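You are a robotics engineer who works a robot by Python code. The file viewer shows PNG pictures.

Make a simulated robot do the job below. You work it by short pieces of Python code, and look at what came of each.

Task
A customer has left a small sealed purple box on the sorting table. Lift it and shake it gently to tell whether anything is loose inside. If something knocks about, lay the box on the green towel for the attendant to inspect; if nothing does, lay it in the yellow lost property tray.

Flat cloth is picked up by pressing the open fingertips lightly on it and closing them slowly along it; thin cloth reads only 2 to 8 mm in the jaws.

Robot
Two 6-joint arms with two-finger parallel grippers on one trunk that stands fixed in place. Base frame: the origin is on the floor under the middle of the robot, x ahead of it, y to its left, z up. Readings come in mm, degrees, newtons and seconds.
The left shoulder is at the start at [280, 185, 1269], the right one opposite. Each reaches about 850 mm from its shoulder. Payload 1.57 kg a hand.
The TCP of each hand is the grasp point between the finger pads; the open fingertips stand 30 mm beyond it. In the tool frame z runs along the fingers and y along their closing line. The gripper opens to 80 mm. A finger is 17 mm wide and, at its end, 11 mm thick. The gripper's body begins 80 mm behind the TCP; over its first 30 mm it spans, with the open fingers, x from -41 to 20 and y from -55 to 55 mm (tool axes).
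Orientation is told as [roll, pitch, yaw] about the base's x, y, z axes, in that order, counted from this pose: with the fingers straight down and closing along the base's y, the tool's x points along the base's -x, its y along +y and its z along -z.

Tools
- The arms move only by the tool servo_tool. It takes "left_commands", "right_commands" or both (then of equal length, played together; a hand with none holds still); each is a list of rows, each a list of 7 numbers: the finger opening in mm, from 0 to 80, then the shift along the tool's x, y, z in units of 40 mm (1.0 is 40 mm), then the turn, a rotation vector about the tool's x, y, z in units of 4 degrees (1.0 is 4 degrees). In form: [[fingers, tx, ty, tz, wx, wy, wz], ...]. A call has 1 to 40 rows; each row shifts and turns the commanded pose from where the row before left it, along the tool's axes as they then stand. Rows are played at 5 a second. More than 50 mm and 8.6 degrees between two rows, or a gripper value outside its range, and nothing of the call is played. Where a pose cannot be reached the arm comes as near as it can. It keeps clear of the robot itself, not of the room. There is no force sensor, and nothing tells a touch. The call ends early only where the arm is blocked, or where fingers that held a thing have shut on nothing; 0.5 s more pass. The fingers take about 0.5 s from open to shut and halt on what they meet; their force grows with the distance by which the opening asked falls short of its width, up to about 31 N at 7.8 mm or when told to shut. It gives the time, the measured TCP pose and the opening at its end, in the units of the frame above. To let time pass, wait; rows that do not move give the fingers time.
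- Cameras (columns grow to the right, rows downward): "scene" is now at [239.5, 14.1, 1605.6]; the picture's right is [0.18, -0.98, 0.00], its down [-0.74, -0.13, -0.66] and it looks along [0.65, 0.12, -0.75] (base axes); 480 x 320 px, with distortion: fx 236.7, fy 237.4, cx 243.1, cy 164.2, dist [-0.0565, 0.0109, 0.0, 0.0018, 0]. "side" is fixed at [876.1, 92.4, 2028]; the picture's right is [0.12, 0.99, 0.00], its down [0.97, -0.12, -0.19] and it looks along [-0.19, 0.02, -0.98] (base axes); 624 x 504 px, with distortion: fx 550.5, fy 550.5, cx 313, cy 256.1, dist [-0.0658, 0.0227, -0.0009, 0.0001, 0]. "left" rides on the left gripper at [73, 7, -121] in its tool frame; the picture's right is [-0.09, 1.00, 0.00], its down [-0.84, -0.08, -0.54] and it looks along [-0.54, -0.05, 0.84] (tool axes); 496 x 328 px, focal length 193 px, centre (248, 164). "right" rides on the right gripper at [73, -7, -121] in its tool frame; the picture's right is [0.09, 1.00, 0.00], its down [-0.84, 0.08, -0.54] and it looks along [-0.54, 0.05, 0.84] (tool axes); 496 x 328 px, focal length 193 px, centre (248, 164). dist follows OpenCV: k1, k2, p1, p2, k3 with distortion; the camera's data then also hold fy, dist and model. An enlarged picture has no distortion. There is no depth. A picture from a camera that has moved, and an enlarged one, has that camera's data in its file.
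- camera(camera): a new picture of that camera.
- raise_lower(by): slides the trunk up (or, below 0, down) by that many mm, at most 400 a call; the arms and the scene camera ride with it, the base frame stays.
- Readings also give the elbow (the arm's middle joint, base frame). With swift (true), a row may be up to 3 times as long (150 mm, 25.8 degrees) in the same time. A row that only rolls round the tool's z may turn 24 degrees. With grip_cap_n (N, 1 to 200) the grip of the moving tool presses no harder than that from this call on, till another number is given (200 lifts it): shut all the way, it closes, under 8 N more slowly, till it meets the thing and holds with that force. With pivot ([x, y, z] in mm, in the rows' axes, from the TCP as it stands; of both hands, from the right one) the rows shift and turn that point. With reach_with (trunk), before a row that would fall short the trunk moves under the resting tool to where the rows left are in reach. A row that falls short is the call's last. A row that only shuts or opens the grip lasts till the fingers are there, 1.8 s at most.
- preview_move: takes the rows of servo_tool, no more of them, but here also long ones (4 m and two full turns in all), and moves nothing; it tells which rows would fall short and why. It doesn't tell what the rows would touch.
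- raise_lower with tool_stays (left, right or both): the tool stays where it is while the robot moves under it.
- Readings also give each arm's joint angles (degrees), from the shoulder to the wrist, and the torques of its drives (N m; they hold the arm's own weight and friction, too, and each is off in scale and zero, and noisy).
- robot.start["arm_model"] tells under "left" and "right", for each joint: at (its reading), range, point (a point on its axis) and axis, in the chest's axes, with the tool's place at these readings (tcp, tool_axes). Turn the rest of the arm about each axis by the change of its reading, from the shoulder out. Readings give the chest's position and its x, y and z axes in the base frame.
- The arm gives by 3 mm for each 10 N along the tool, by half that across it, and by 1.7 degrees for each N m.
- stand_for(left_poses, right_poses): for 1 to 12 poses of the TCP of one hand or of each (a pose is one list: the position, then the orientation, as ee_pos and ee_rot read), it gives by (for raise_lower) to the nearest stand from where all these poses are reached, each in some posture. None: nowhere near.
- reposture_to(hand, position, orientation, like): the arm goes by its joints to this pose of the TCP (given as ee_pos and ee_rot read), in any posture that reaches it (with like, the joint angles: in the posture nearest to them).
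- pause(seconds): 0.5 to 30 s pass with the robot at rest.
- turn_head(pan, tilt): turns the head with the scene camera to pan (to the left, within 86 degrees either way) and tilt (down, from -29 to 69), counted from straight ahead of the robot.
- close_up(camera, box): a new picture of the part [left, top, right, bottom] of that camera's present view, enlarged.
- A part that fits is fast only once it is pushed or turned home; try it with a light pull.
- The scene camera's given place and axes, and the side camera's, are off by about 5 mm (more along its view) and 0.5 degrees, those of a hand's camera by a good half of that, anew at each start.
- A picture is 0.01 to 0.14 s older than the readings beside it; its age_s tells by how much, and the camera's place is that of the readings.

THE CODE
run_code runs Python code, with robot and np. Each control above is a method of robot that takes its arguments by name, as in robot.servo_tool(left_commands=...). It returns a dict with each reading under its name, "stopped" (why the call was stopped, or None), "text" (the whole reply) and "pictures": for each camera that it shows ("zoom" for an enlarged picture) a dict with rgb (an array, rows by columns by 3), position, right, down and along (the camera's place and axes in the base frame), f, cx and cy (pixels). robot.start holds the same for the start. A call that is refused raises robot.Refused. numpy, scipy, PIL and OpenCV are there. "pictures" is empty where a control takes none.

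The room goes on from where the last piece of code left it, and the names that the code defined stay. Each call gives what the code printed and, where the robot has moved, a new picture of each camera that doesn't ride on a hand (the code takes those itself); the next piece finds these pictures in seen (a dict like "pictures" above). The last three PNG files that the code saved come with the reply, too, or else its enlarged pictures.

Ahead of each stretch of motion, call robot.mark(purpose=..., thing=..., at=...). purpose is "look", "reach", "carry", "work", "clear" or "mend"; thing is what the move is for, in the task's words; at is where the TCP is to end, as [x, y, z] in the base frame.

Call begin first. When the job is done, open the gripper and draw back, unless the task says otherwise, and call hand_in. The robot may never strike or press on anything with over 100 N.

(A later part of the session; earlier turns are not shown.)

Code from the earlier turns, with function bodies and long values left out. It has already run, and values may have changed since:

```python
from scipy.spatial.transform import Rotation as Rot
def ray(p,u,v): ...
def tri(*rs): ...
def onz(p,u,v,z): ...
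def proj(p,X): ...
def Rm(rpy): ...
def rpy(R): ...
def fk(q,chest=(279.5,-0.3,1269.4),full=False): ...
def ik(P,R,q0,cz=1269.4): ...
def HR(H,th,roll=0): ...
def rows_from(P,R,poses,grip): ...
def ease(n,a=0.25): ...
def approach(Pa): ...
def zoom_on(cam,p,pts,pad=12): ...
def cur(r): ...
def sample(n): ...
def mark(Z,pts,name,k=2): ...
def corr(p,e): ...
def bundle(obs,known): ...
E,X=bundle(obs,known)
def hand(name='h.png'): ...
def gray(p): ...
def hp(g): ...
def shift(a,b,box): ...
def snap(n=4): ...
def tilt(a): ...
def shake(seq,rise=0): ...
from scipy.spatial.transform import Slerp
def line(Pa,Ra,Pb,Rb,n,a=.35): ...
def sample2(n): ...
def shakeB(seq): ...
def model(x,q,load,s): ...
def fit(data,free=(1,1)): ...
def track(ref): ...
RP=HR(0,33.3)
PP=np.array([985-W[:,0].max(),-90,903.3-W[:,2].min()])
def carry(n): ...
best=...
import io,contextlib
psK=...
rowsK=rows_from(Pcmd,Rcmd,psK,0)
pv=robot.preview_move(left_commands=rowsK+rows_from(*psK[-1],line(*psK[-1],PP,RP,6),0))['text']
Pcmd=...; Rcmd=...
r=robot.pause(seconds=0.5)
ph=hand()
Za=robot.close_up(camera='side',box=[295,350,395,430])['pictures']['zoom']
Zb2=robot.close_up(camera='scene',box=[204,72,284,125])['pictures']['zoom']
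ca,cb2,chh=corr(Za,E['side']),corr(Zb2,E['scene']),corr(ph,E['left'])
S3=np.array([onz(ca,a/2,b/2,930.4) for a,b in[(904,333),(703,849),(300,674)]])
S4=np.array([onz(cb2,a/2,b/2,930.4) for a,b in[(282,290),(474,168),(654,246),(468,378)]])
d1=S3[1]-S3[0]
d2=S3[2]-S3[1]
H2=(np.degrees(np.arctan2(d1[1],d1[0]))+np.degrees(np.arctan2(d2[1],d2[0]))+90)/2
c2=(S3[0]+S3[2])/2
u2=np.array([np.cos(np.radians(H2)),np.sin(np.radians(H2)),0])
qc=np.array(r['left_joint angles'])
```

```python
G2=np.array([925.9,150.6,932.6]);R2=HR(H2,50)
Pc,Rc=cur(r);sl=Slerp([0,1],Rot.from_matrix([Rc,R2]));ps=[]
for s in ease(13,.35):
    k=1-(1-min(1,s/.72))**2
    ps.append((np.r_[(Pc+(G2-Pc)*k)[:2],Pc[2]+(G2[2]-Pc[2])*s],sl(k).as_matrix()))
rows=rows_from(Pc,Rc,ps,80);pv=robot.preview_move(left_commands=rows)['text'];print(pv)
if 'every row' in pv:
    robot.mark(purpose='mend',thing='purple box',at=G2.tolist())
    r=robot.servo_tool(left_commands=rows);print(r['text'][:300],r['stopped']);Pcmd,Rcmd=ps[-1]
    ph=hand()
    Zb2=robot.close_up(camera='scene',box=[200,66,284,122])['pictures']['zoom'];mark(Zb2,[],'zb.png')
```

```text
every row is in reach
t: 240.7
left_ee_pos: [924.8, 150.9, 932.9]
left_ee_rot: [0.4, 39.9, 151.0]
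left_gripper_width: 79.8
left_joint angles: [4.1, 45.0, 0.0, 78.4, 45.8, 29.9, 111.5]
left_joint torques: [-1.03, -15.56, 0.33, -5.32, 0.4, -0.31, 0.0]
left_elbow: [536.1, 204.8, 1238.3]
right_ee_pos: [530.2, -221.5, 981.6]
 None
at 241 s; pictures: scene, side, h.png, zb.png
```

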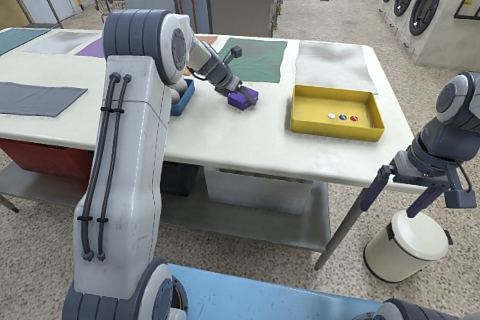

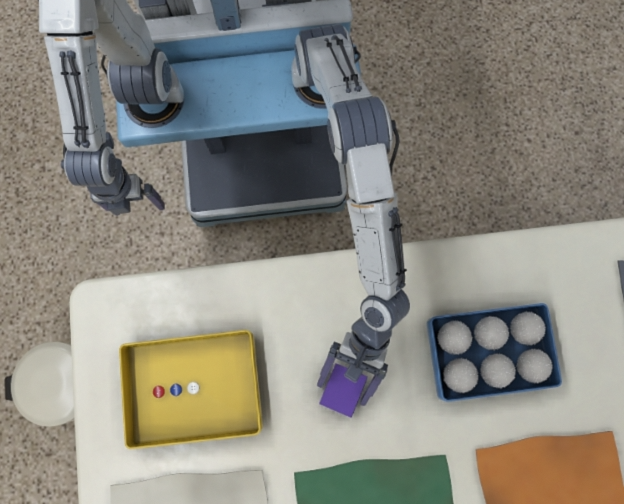

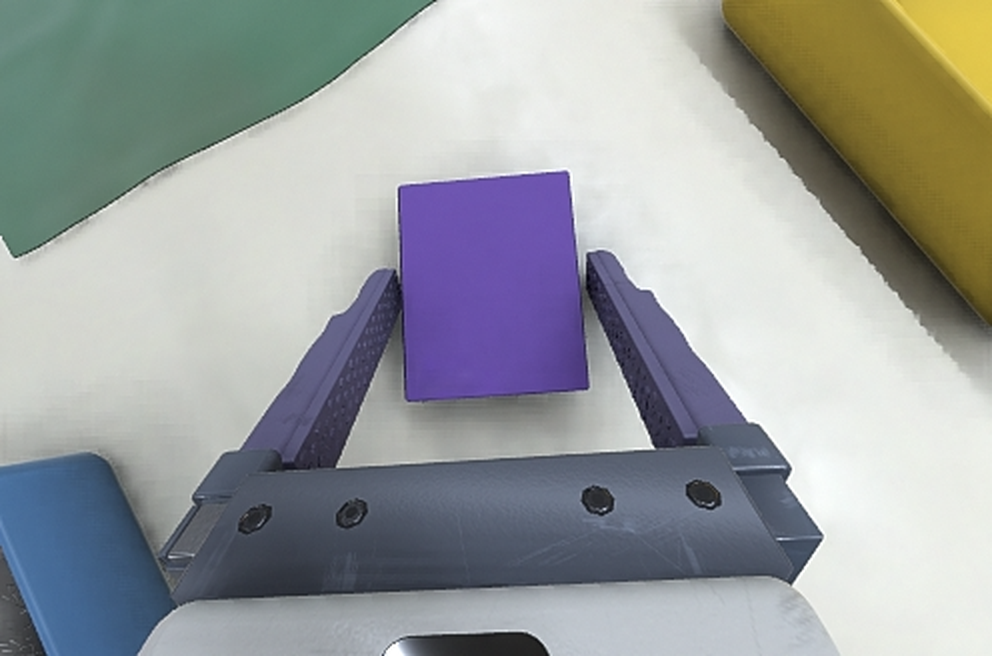

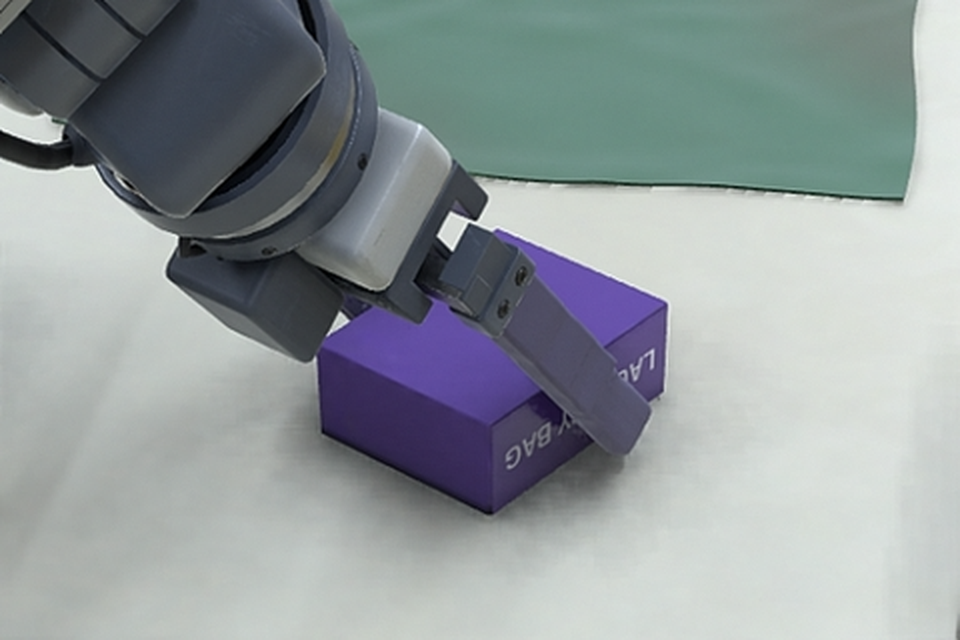

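```python
r=robot.servo_tool(left_commands=[[0,0,0,0,0,0,0]],grip_cap_n=27);print(r['text'][:200],r['stopped'])
Pg2,Rg2=cur(r)
Yw=Rot.from_euler('z',-78-(rpy(Rg2)[2]-180),degrees=True).as_matrix();R3=Yw@Rg2
P3p=np.array([878,-82,0])+Yw@(Pg2-np.array([934,146,0]))+[0,0,3.0];HV2=P3p+[0,0,62]
from scipy.interpolate import BSpline
cp=np.array([Pg2,Pg2+[0,0,60],Pg2+[-8,-25,92],P3p+[8,45,88],HV2+[0,3,14],HV2]);bs=BSpline([0,0,0,0,1/3,2/3,1,1,1,1],cp,3)
tt=np.linspace(0,1,400);pp=bs(tt);al=np.r_[0,np.cumsum(np.linalg.norm(np.diff(pp,axis=0),axis=1))]
sl=Slerp([0,1],Rot.from_matrix([Rg2,R3]));ps=[];q=np.array(r['left_joint angles'])
BX2=np.array([Rg2.T@(np.r_[p[:2],900.2]-Pg2) for p in S4])
for s in ease(16,.3):
    p=bs(np.interp(s*al[-1],al,tt));R=sl(np.clip((s-.08)/.85,0,1)).as_matrix();ps.append((p,R));q,e=ik(p,R,q,1028);w=BX2@R.T+p;print(p,q,round(e,1),'box min y,z',w[:,1].min().round(),w[:,2].min().round())
rows=rows_from(Pg2,Rg2,ps,0);pv=robot.preview_move(left_commands=rows)['text'];print(pv)
if 'every row' in pv and 62<r['left_gripper_width']<70:
    robot.mark(purpose='carry',thing='purple box',at=P3p.tolist())
    r=robot.servo_tool(left_commands=rows);print(r['text'][:300],r['stopped'])
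    ph=hand()
    Zb2=robot.close_up(camera='scene',box=[270,50,400,140])['pictures']['zoom'];mark(Zb2,[],'zb.png')
```

```text
t: 241.6
left_ee_pos: [924.8, 150.7, 932.6]
left_ee_rot: [0.5, 39.9, 151.1]
left_gripper_width: 66.4
left_joint angles: [4.1, 45.1, 0.0, 78.4, 45.8, 29.9, 111.5]
left_joint torques: [-0.62, -15.49, 0. None
[924.8 150.7 935.4] [  4.1  44.9   0.   77.8  45.   30.3 112.6] 0.0 box min y,z 98.0 903.0
[924.8 150.5 943.6] [  4.1  44.2   0.   77.4  43.7  31.1 114.2] 0.0 box min y,z 98.0 911.0
[924.5 149.8 957.4] [  4.1  43.2   0.   76.6  41.7  32.6 116.4] 0.0 box min y,z 97.0 925.0
[923.7 147.  976.4] [  4.6  42.7   0.   73.5  40.4  37.8 115.5] 0.0 box min y,z 92.0 944.0
[921.  137.3 998.9] [  4.6  42.2   0.   69.8  39.3  43.8 114.4] 0.0 box min y,z 80.0 967.0
[ 915.6  116.3 1013.5] [  3.4  41.9   0.   67.4  39.   48.2 112.8] 0.0 box min y,z 58.0 981.0
[ 909.7   91.3 1019.4] [  1.6  42.3   0.   65.6  39.3  51.4 110.7] 0.0 box min y,z 31.0 987.0
[ 903.9   65.6 1022. ] [ -0.3  43.    0.   63.6  39.5  54.3 108.7] 0.0 box min y,z 5.0 990.0
[ 898.2   39.8 1022.9] [ -2.2  44.3   0.   61.2  39.7  57.2 106.7] 0.0 box min y,z -21.0 990.0
[ 892.6   13.9 1022.4] [ -4.2  45.9   0.   58.1  39.8  60.2 105. ] 0.0 box min y,z -47.0 990.0
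[ 887.1  -11.9 1020.8] [ -6.3  48.1   0.   54.4  39.8  63.4 103.6] 0.0 box min y,z -72.0 988.0
[ 882.1  -36.  1017.8] [ -8.3  50.6   0.   50.   39.7  66.5 102.5] 0.0 box min y,z -95.0 985.0
[ 878.5  -54.4 1013.2] [ -9.8  53.1   0.   46.   39.6  69.1 101.7] 0.0 box min y,z -112.0 981.0
[ 876.3  -66.3 1006.8] [-10.9  53.8   0.   46.   39.7  68.4 101.5] 0.0 box min y,z -124.0 974.0
[ 875.6  -71.2 1000.2] [-11.4  54.    0.   46.8  39.9  67.3 101.2] 0.0 box min y,z -129.0 968.0
[875.5 -72.  997.6] [-11.5  54.1   0.   47.2  40.   66.9 100.9] 0.0 box min y,z -130.0 965.0
every row is in reach
t: 245.2
left_ee_pos: [875.0, -70.2, 995.8]
left_ee_rot: [0.2, 39.7, 101.9]
left_gripper_width: 66.4
left_joint angles: [-11.4, 53.1, 0.0, 49.4, 40.2, 65.7, 100.0]
left_joint torques: [-0.92, -18.27, 0.43, -5.71, 0.72, -0.17, 0.0]
left_elbow: [558.1, 129.6, 1198.8]
right_ee_pos: [530.2, -221.6, 981. None
at 245 s; pictures: scene, side, h.png, zb.png
```

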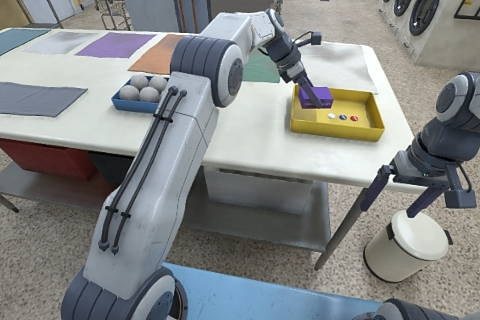

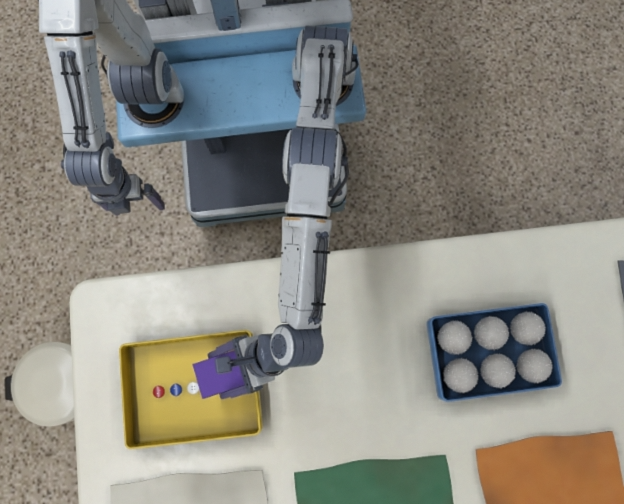

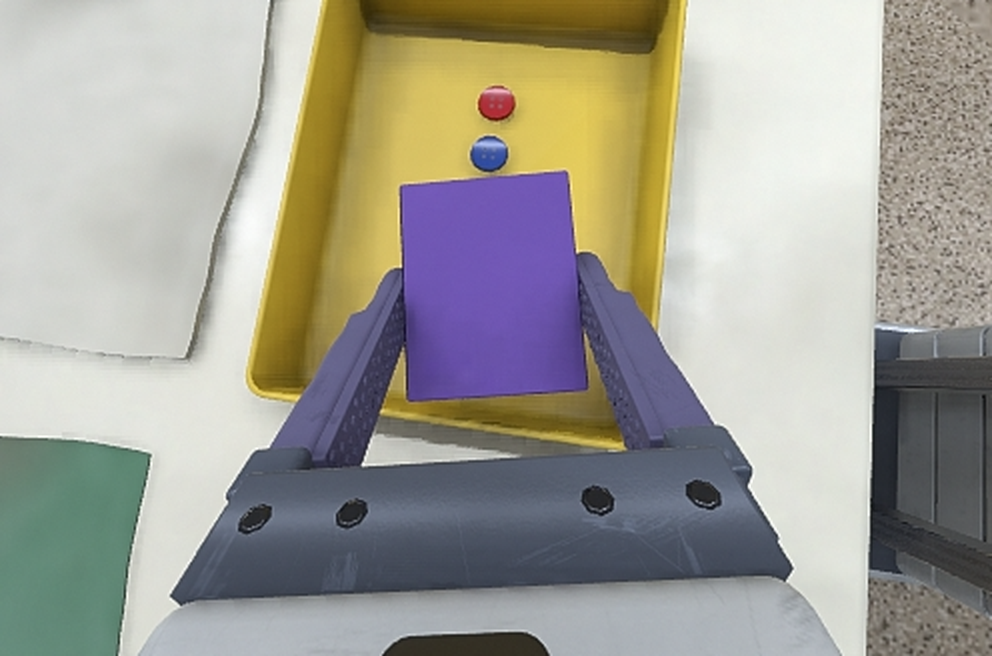

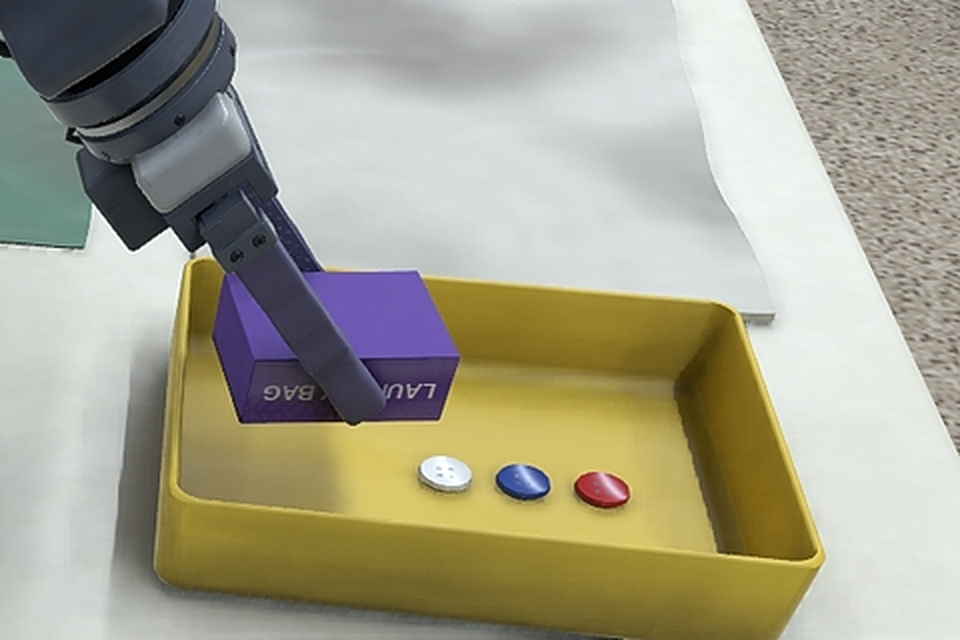

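```python
Pc,Rc=cur(r);chh,cb2=corr(ph,E['left']),corr(Zb2,E['scene'])
bx=np.array([onz(chh,a/2,b/2,Pc[2]-2.2) for a,b in[(400,185),(568,171),(587,389),(408,402)]]);print(bx)
rim=np.array([onz(chh,a/2,b/2,950) for a,b in[(400,411),(560,435)]]);print(rim)
print(tri(ray(chh,489/2,152/2),ray(cb2,523/2,480/2)),tri(ray(chh,496/2,101/2),ray(cb2,603/2,488/2)))
tgt=np.array([875.5,-72.5,935.3])
if bx[:,1].max()<rim[:,1].min()-4:
    robot.mark(purpose='carry',thing='purple box',at=tgt.tolist())
    r=robot.servo_tool(left_commands=rows_from(Pc,Rc,line(Pc,Rc,tgt,R3,8,.45),0));print(r['text'][:300],r['stopped'])
    ph=hand()
    Zb2=robot.close_up(camera='scene',box=[280,75,360,135])['pictures']['zoom'];mark(Zb2,[],'zb.png')
```

```text
[[ 917.7 -114.7  993.6]
 [ 853.  -127.5  993.6]
 [ 837.   -45.6  993.6]
 [ 900.9  -32.1  993.6]]
[[915.6 -22.7 950. ]
 [839.  -22.3 950. ]]
(array([ 897.2, -182. ,  908.6]), [np.float64(0.6880819946163439), np.float64(0.688081994616347)]) (array([ 897.5, -217.1,  908.6]), [np.float64(0.4819406176360466), np.float64(0.4819406176359501)])
t: 247.1
left_ee_pos: [874.5, -73.3, 937.3]
left_ee_rot: [0.1, 39.7, 101.3]
left_gripper_width: 66.4
left_joint angles: [-11.8, 56.6, 0.0, 54.2, 43.0, 59.6, 93.6]
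left_joint torques: [-0.76, -17.01, 0.29, -5.94, 0.62, -0.03, 0.0]
left_elbow: [567.0, 127.2, 1182.4]
right_ee_pos: [530.2, -221.5, 981.6 None
at 247 s; pictures: scene, side, h.png, zb.png
```

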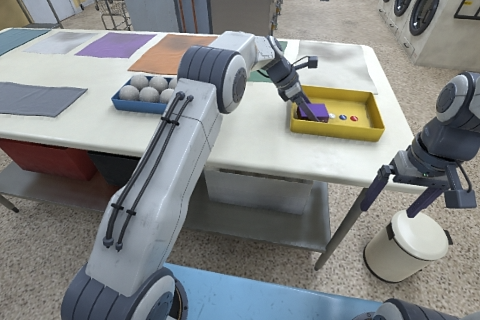

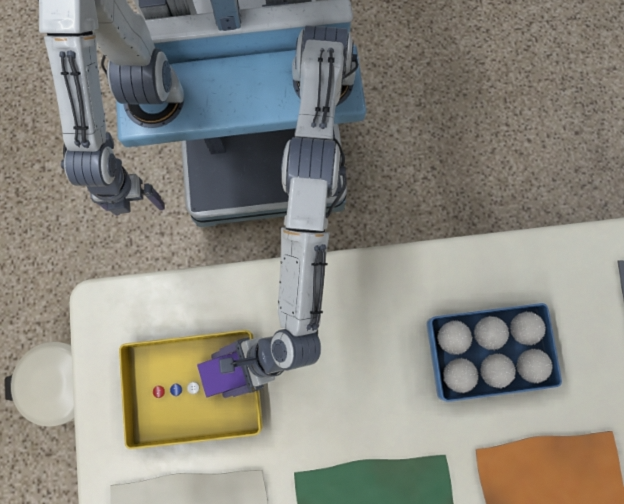

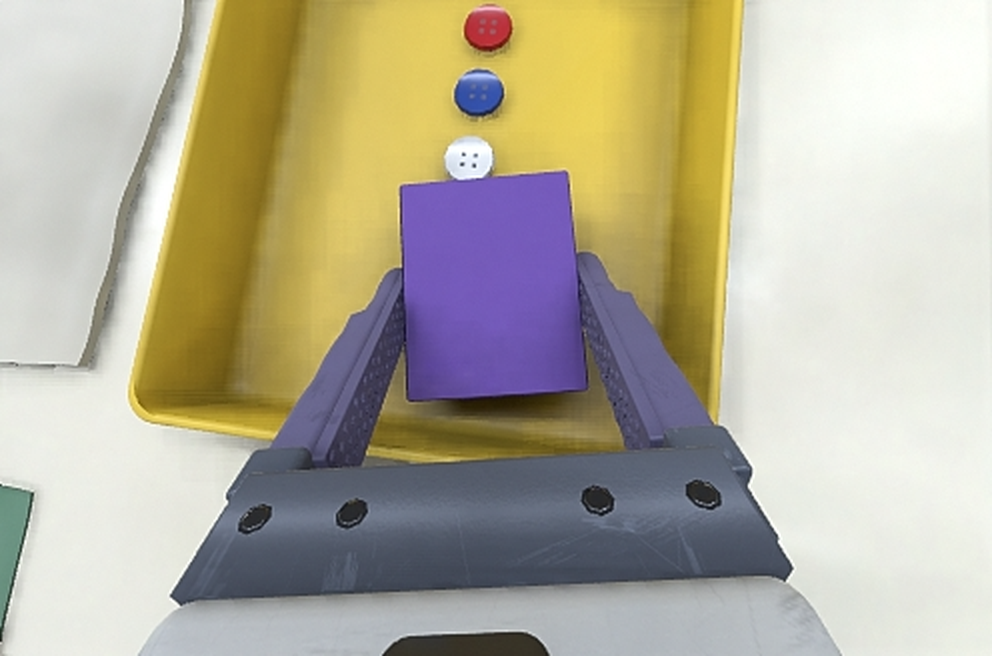

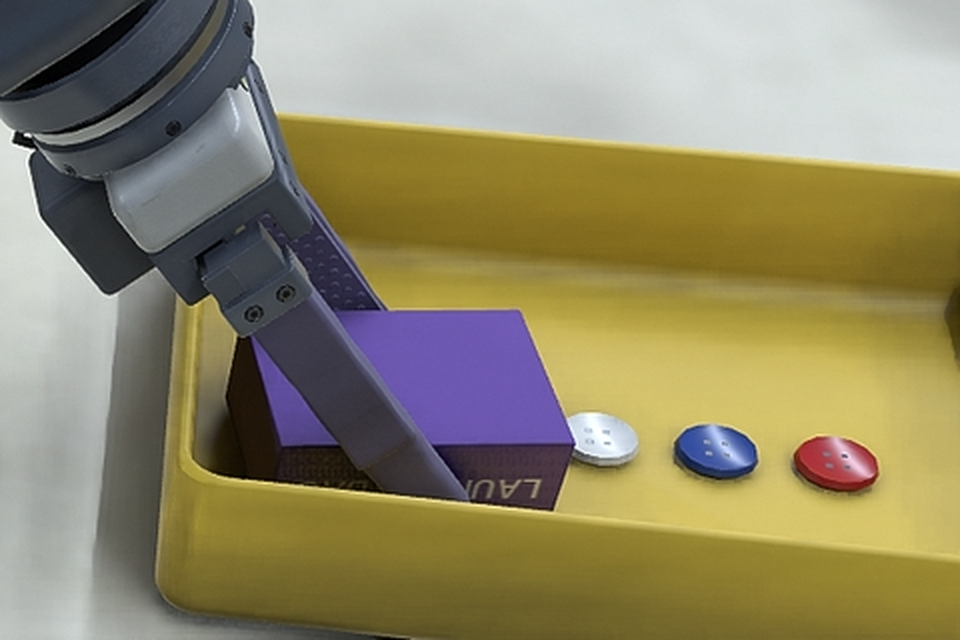

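```python
Pc,Rc=cur(r);END=Pc+[-55,100,150]
robot.mark(purpose='clear',thing='purple box',at=END.tolist())
r=robot.servo_tool(left_commands=[[80,0,0,0,0,0,0]]);print(r['left_gripper_width'],r['stopped'])
if r['left_gripper_width']>77:
    ctl=Pc+[-7,34,110]
    ps=[((1-s)**2*Pc+2*s*(1-s)*ctl+s*s*END,Rc) for s in ease(11,.4)]
    r=robot.servo_tool(left_commands=rows_from(Pc,Rc,ps,80));print(r['text'][:200],r['stopped'])
Za=robot.close_up(camera='side',box=[100,315,280,460])['pictures']['zoom'];mark(Za,[],'za.png')
Zb2=robot.close_up(camera='scene',box=[280,70,395,145])['pictures']['zoom'];mark(Zb2,[],'zb.png')
```

```text
80.0 None
t: 250.3
left_ee_pos: [819.8, 28.1, 1085.2]
left_ee_rot: [0.5, 39.9, 101.7]
left_gripper_width: 80.0
left_joint angles: [-1.6, 35.6, 0.0, 64.8, 40.6, 74.0, 93.4]
left_joint torques: [-0.4, -14.97, 0.2 None
at 250 s; pictures: scene, side, za.png, zb.png
```

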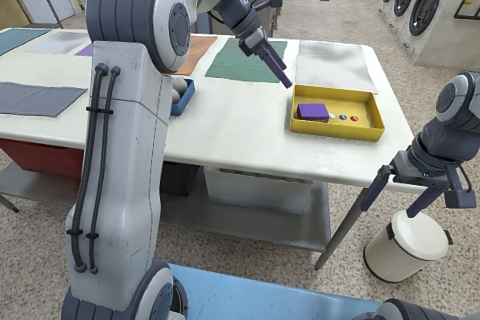

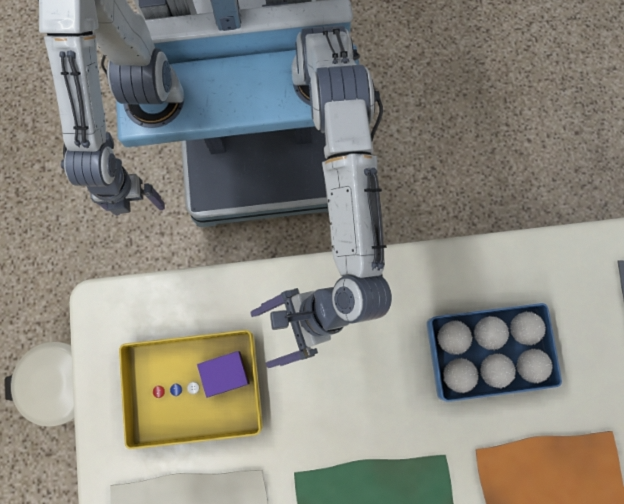

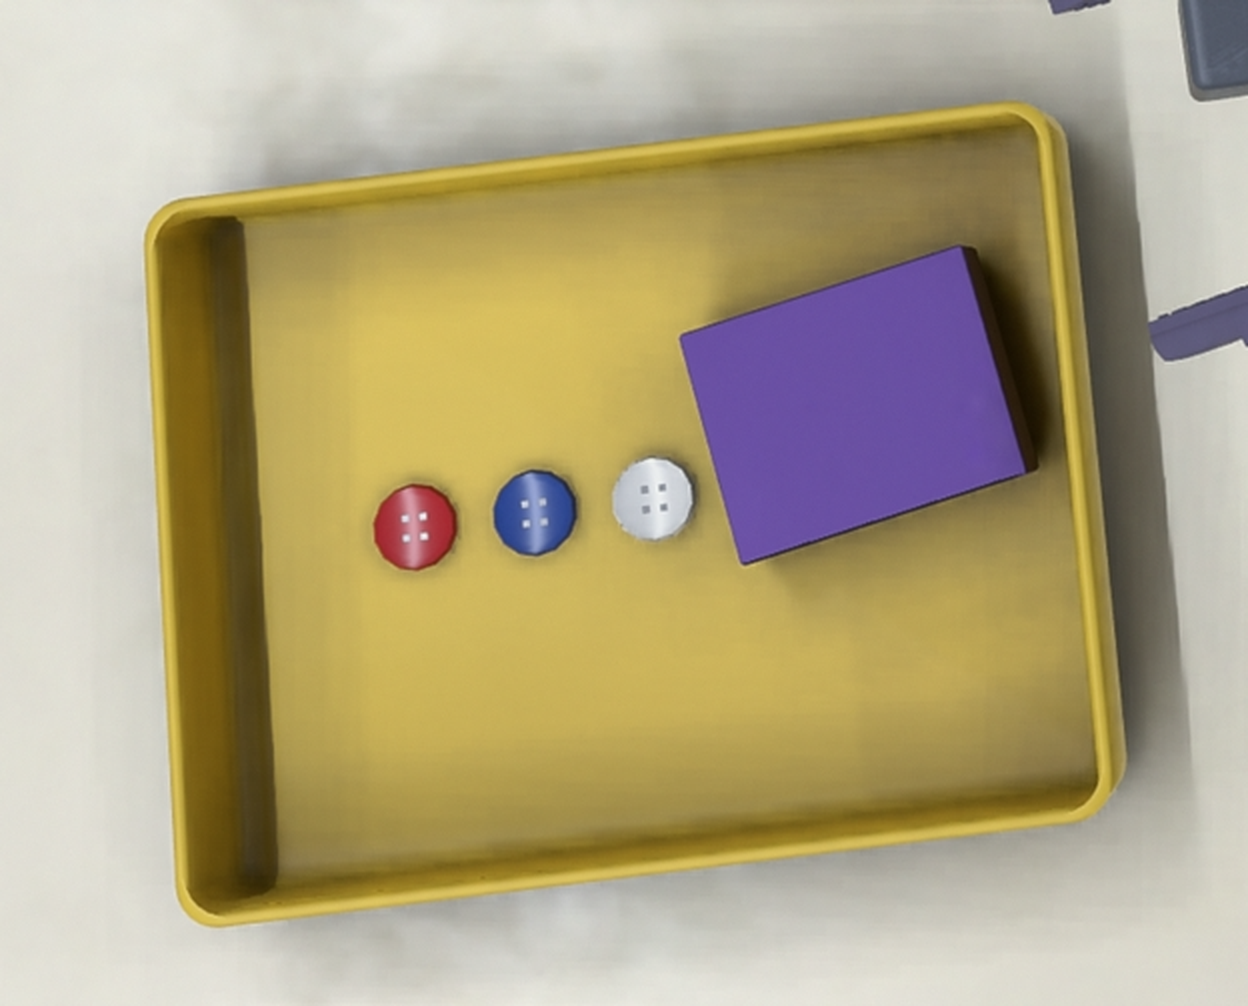

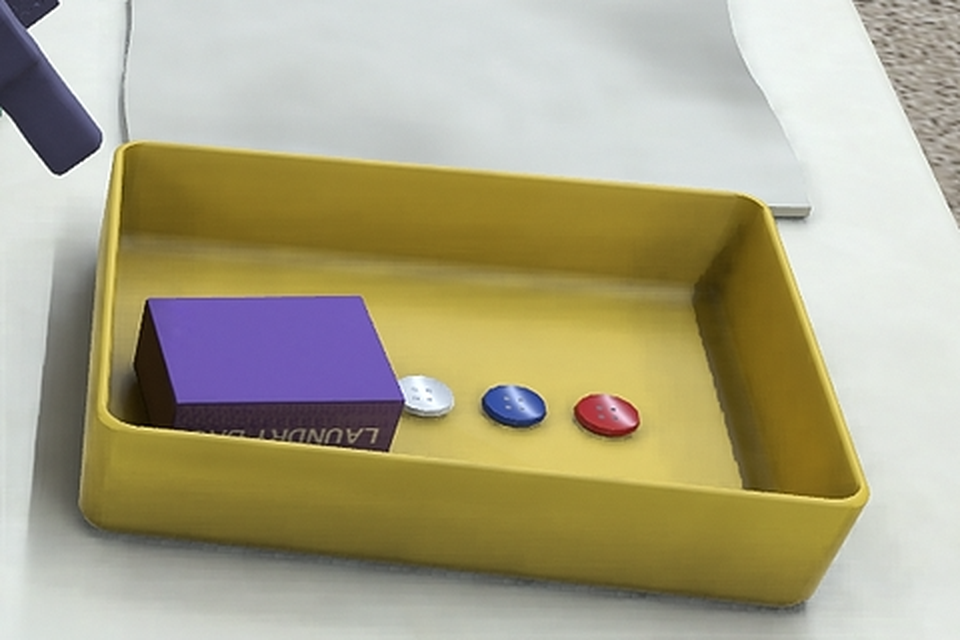

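Request:
hand_in()

```text
Handed in.
```

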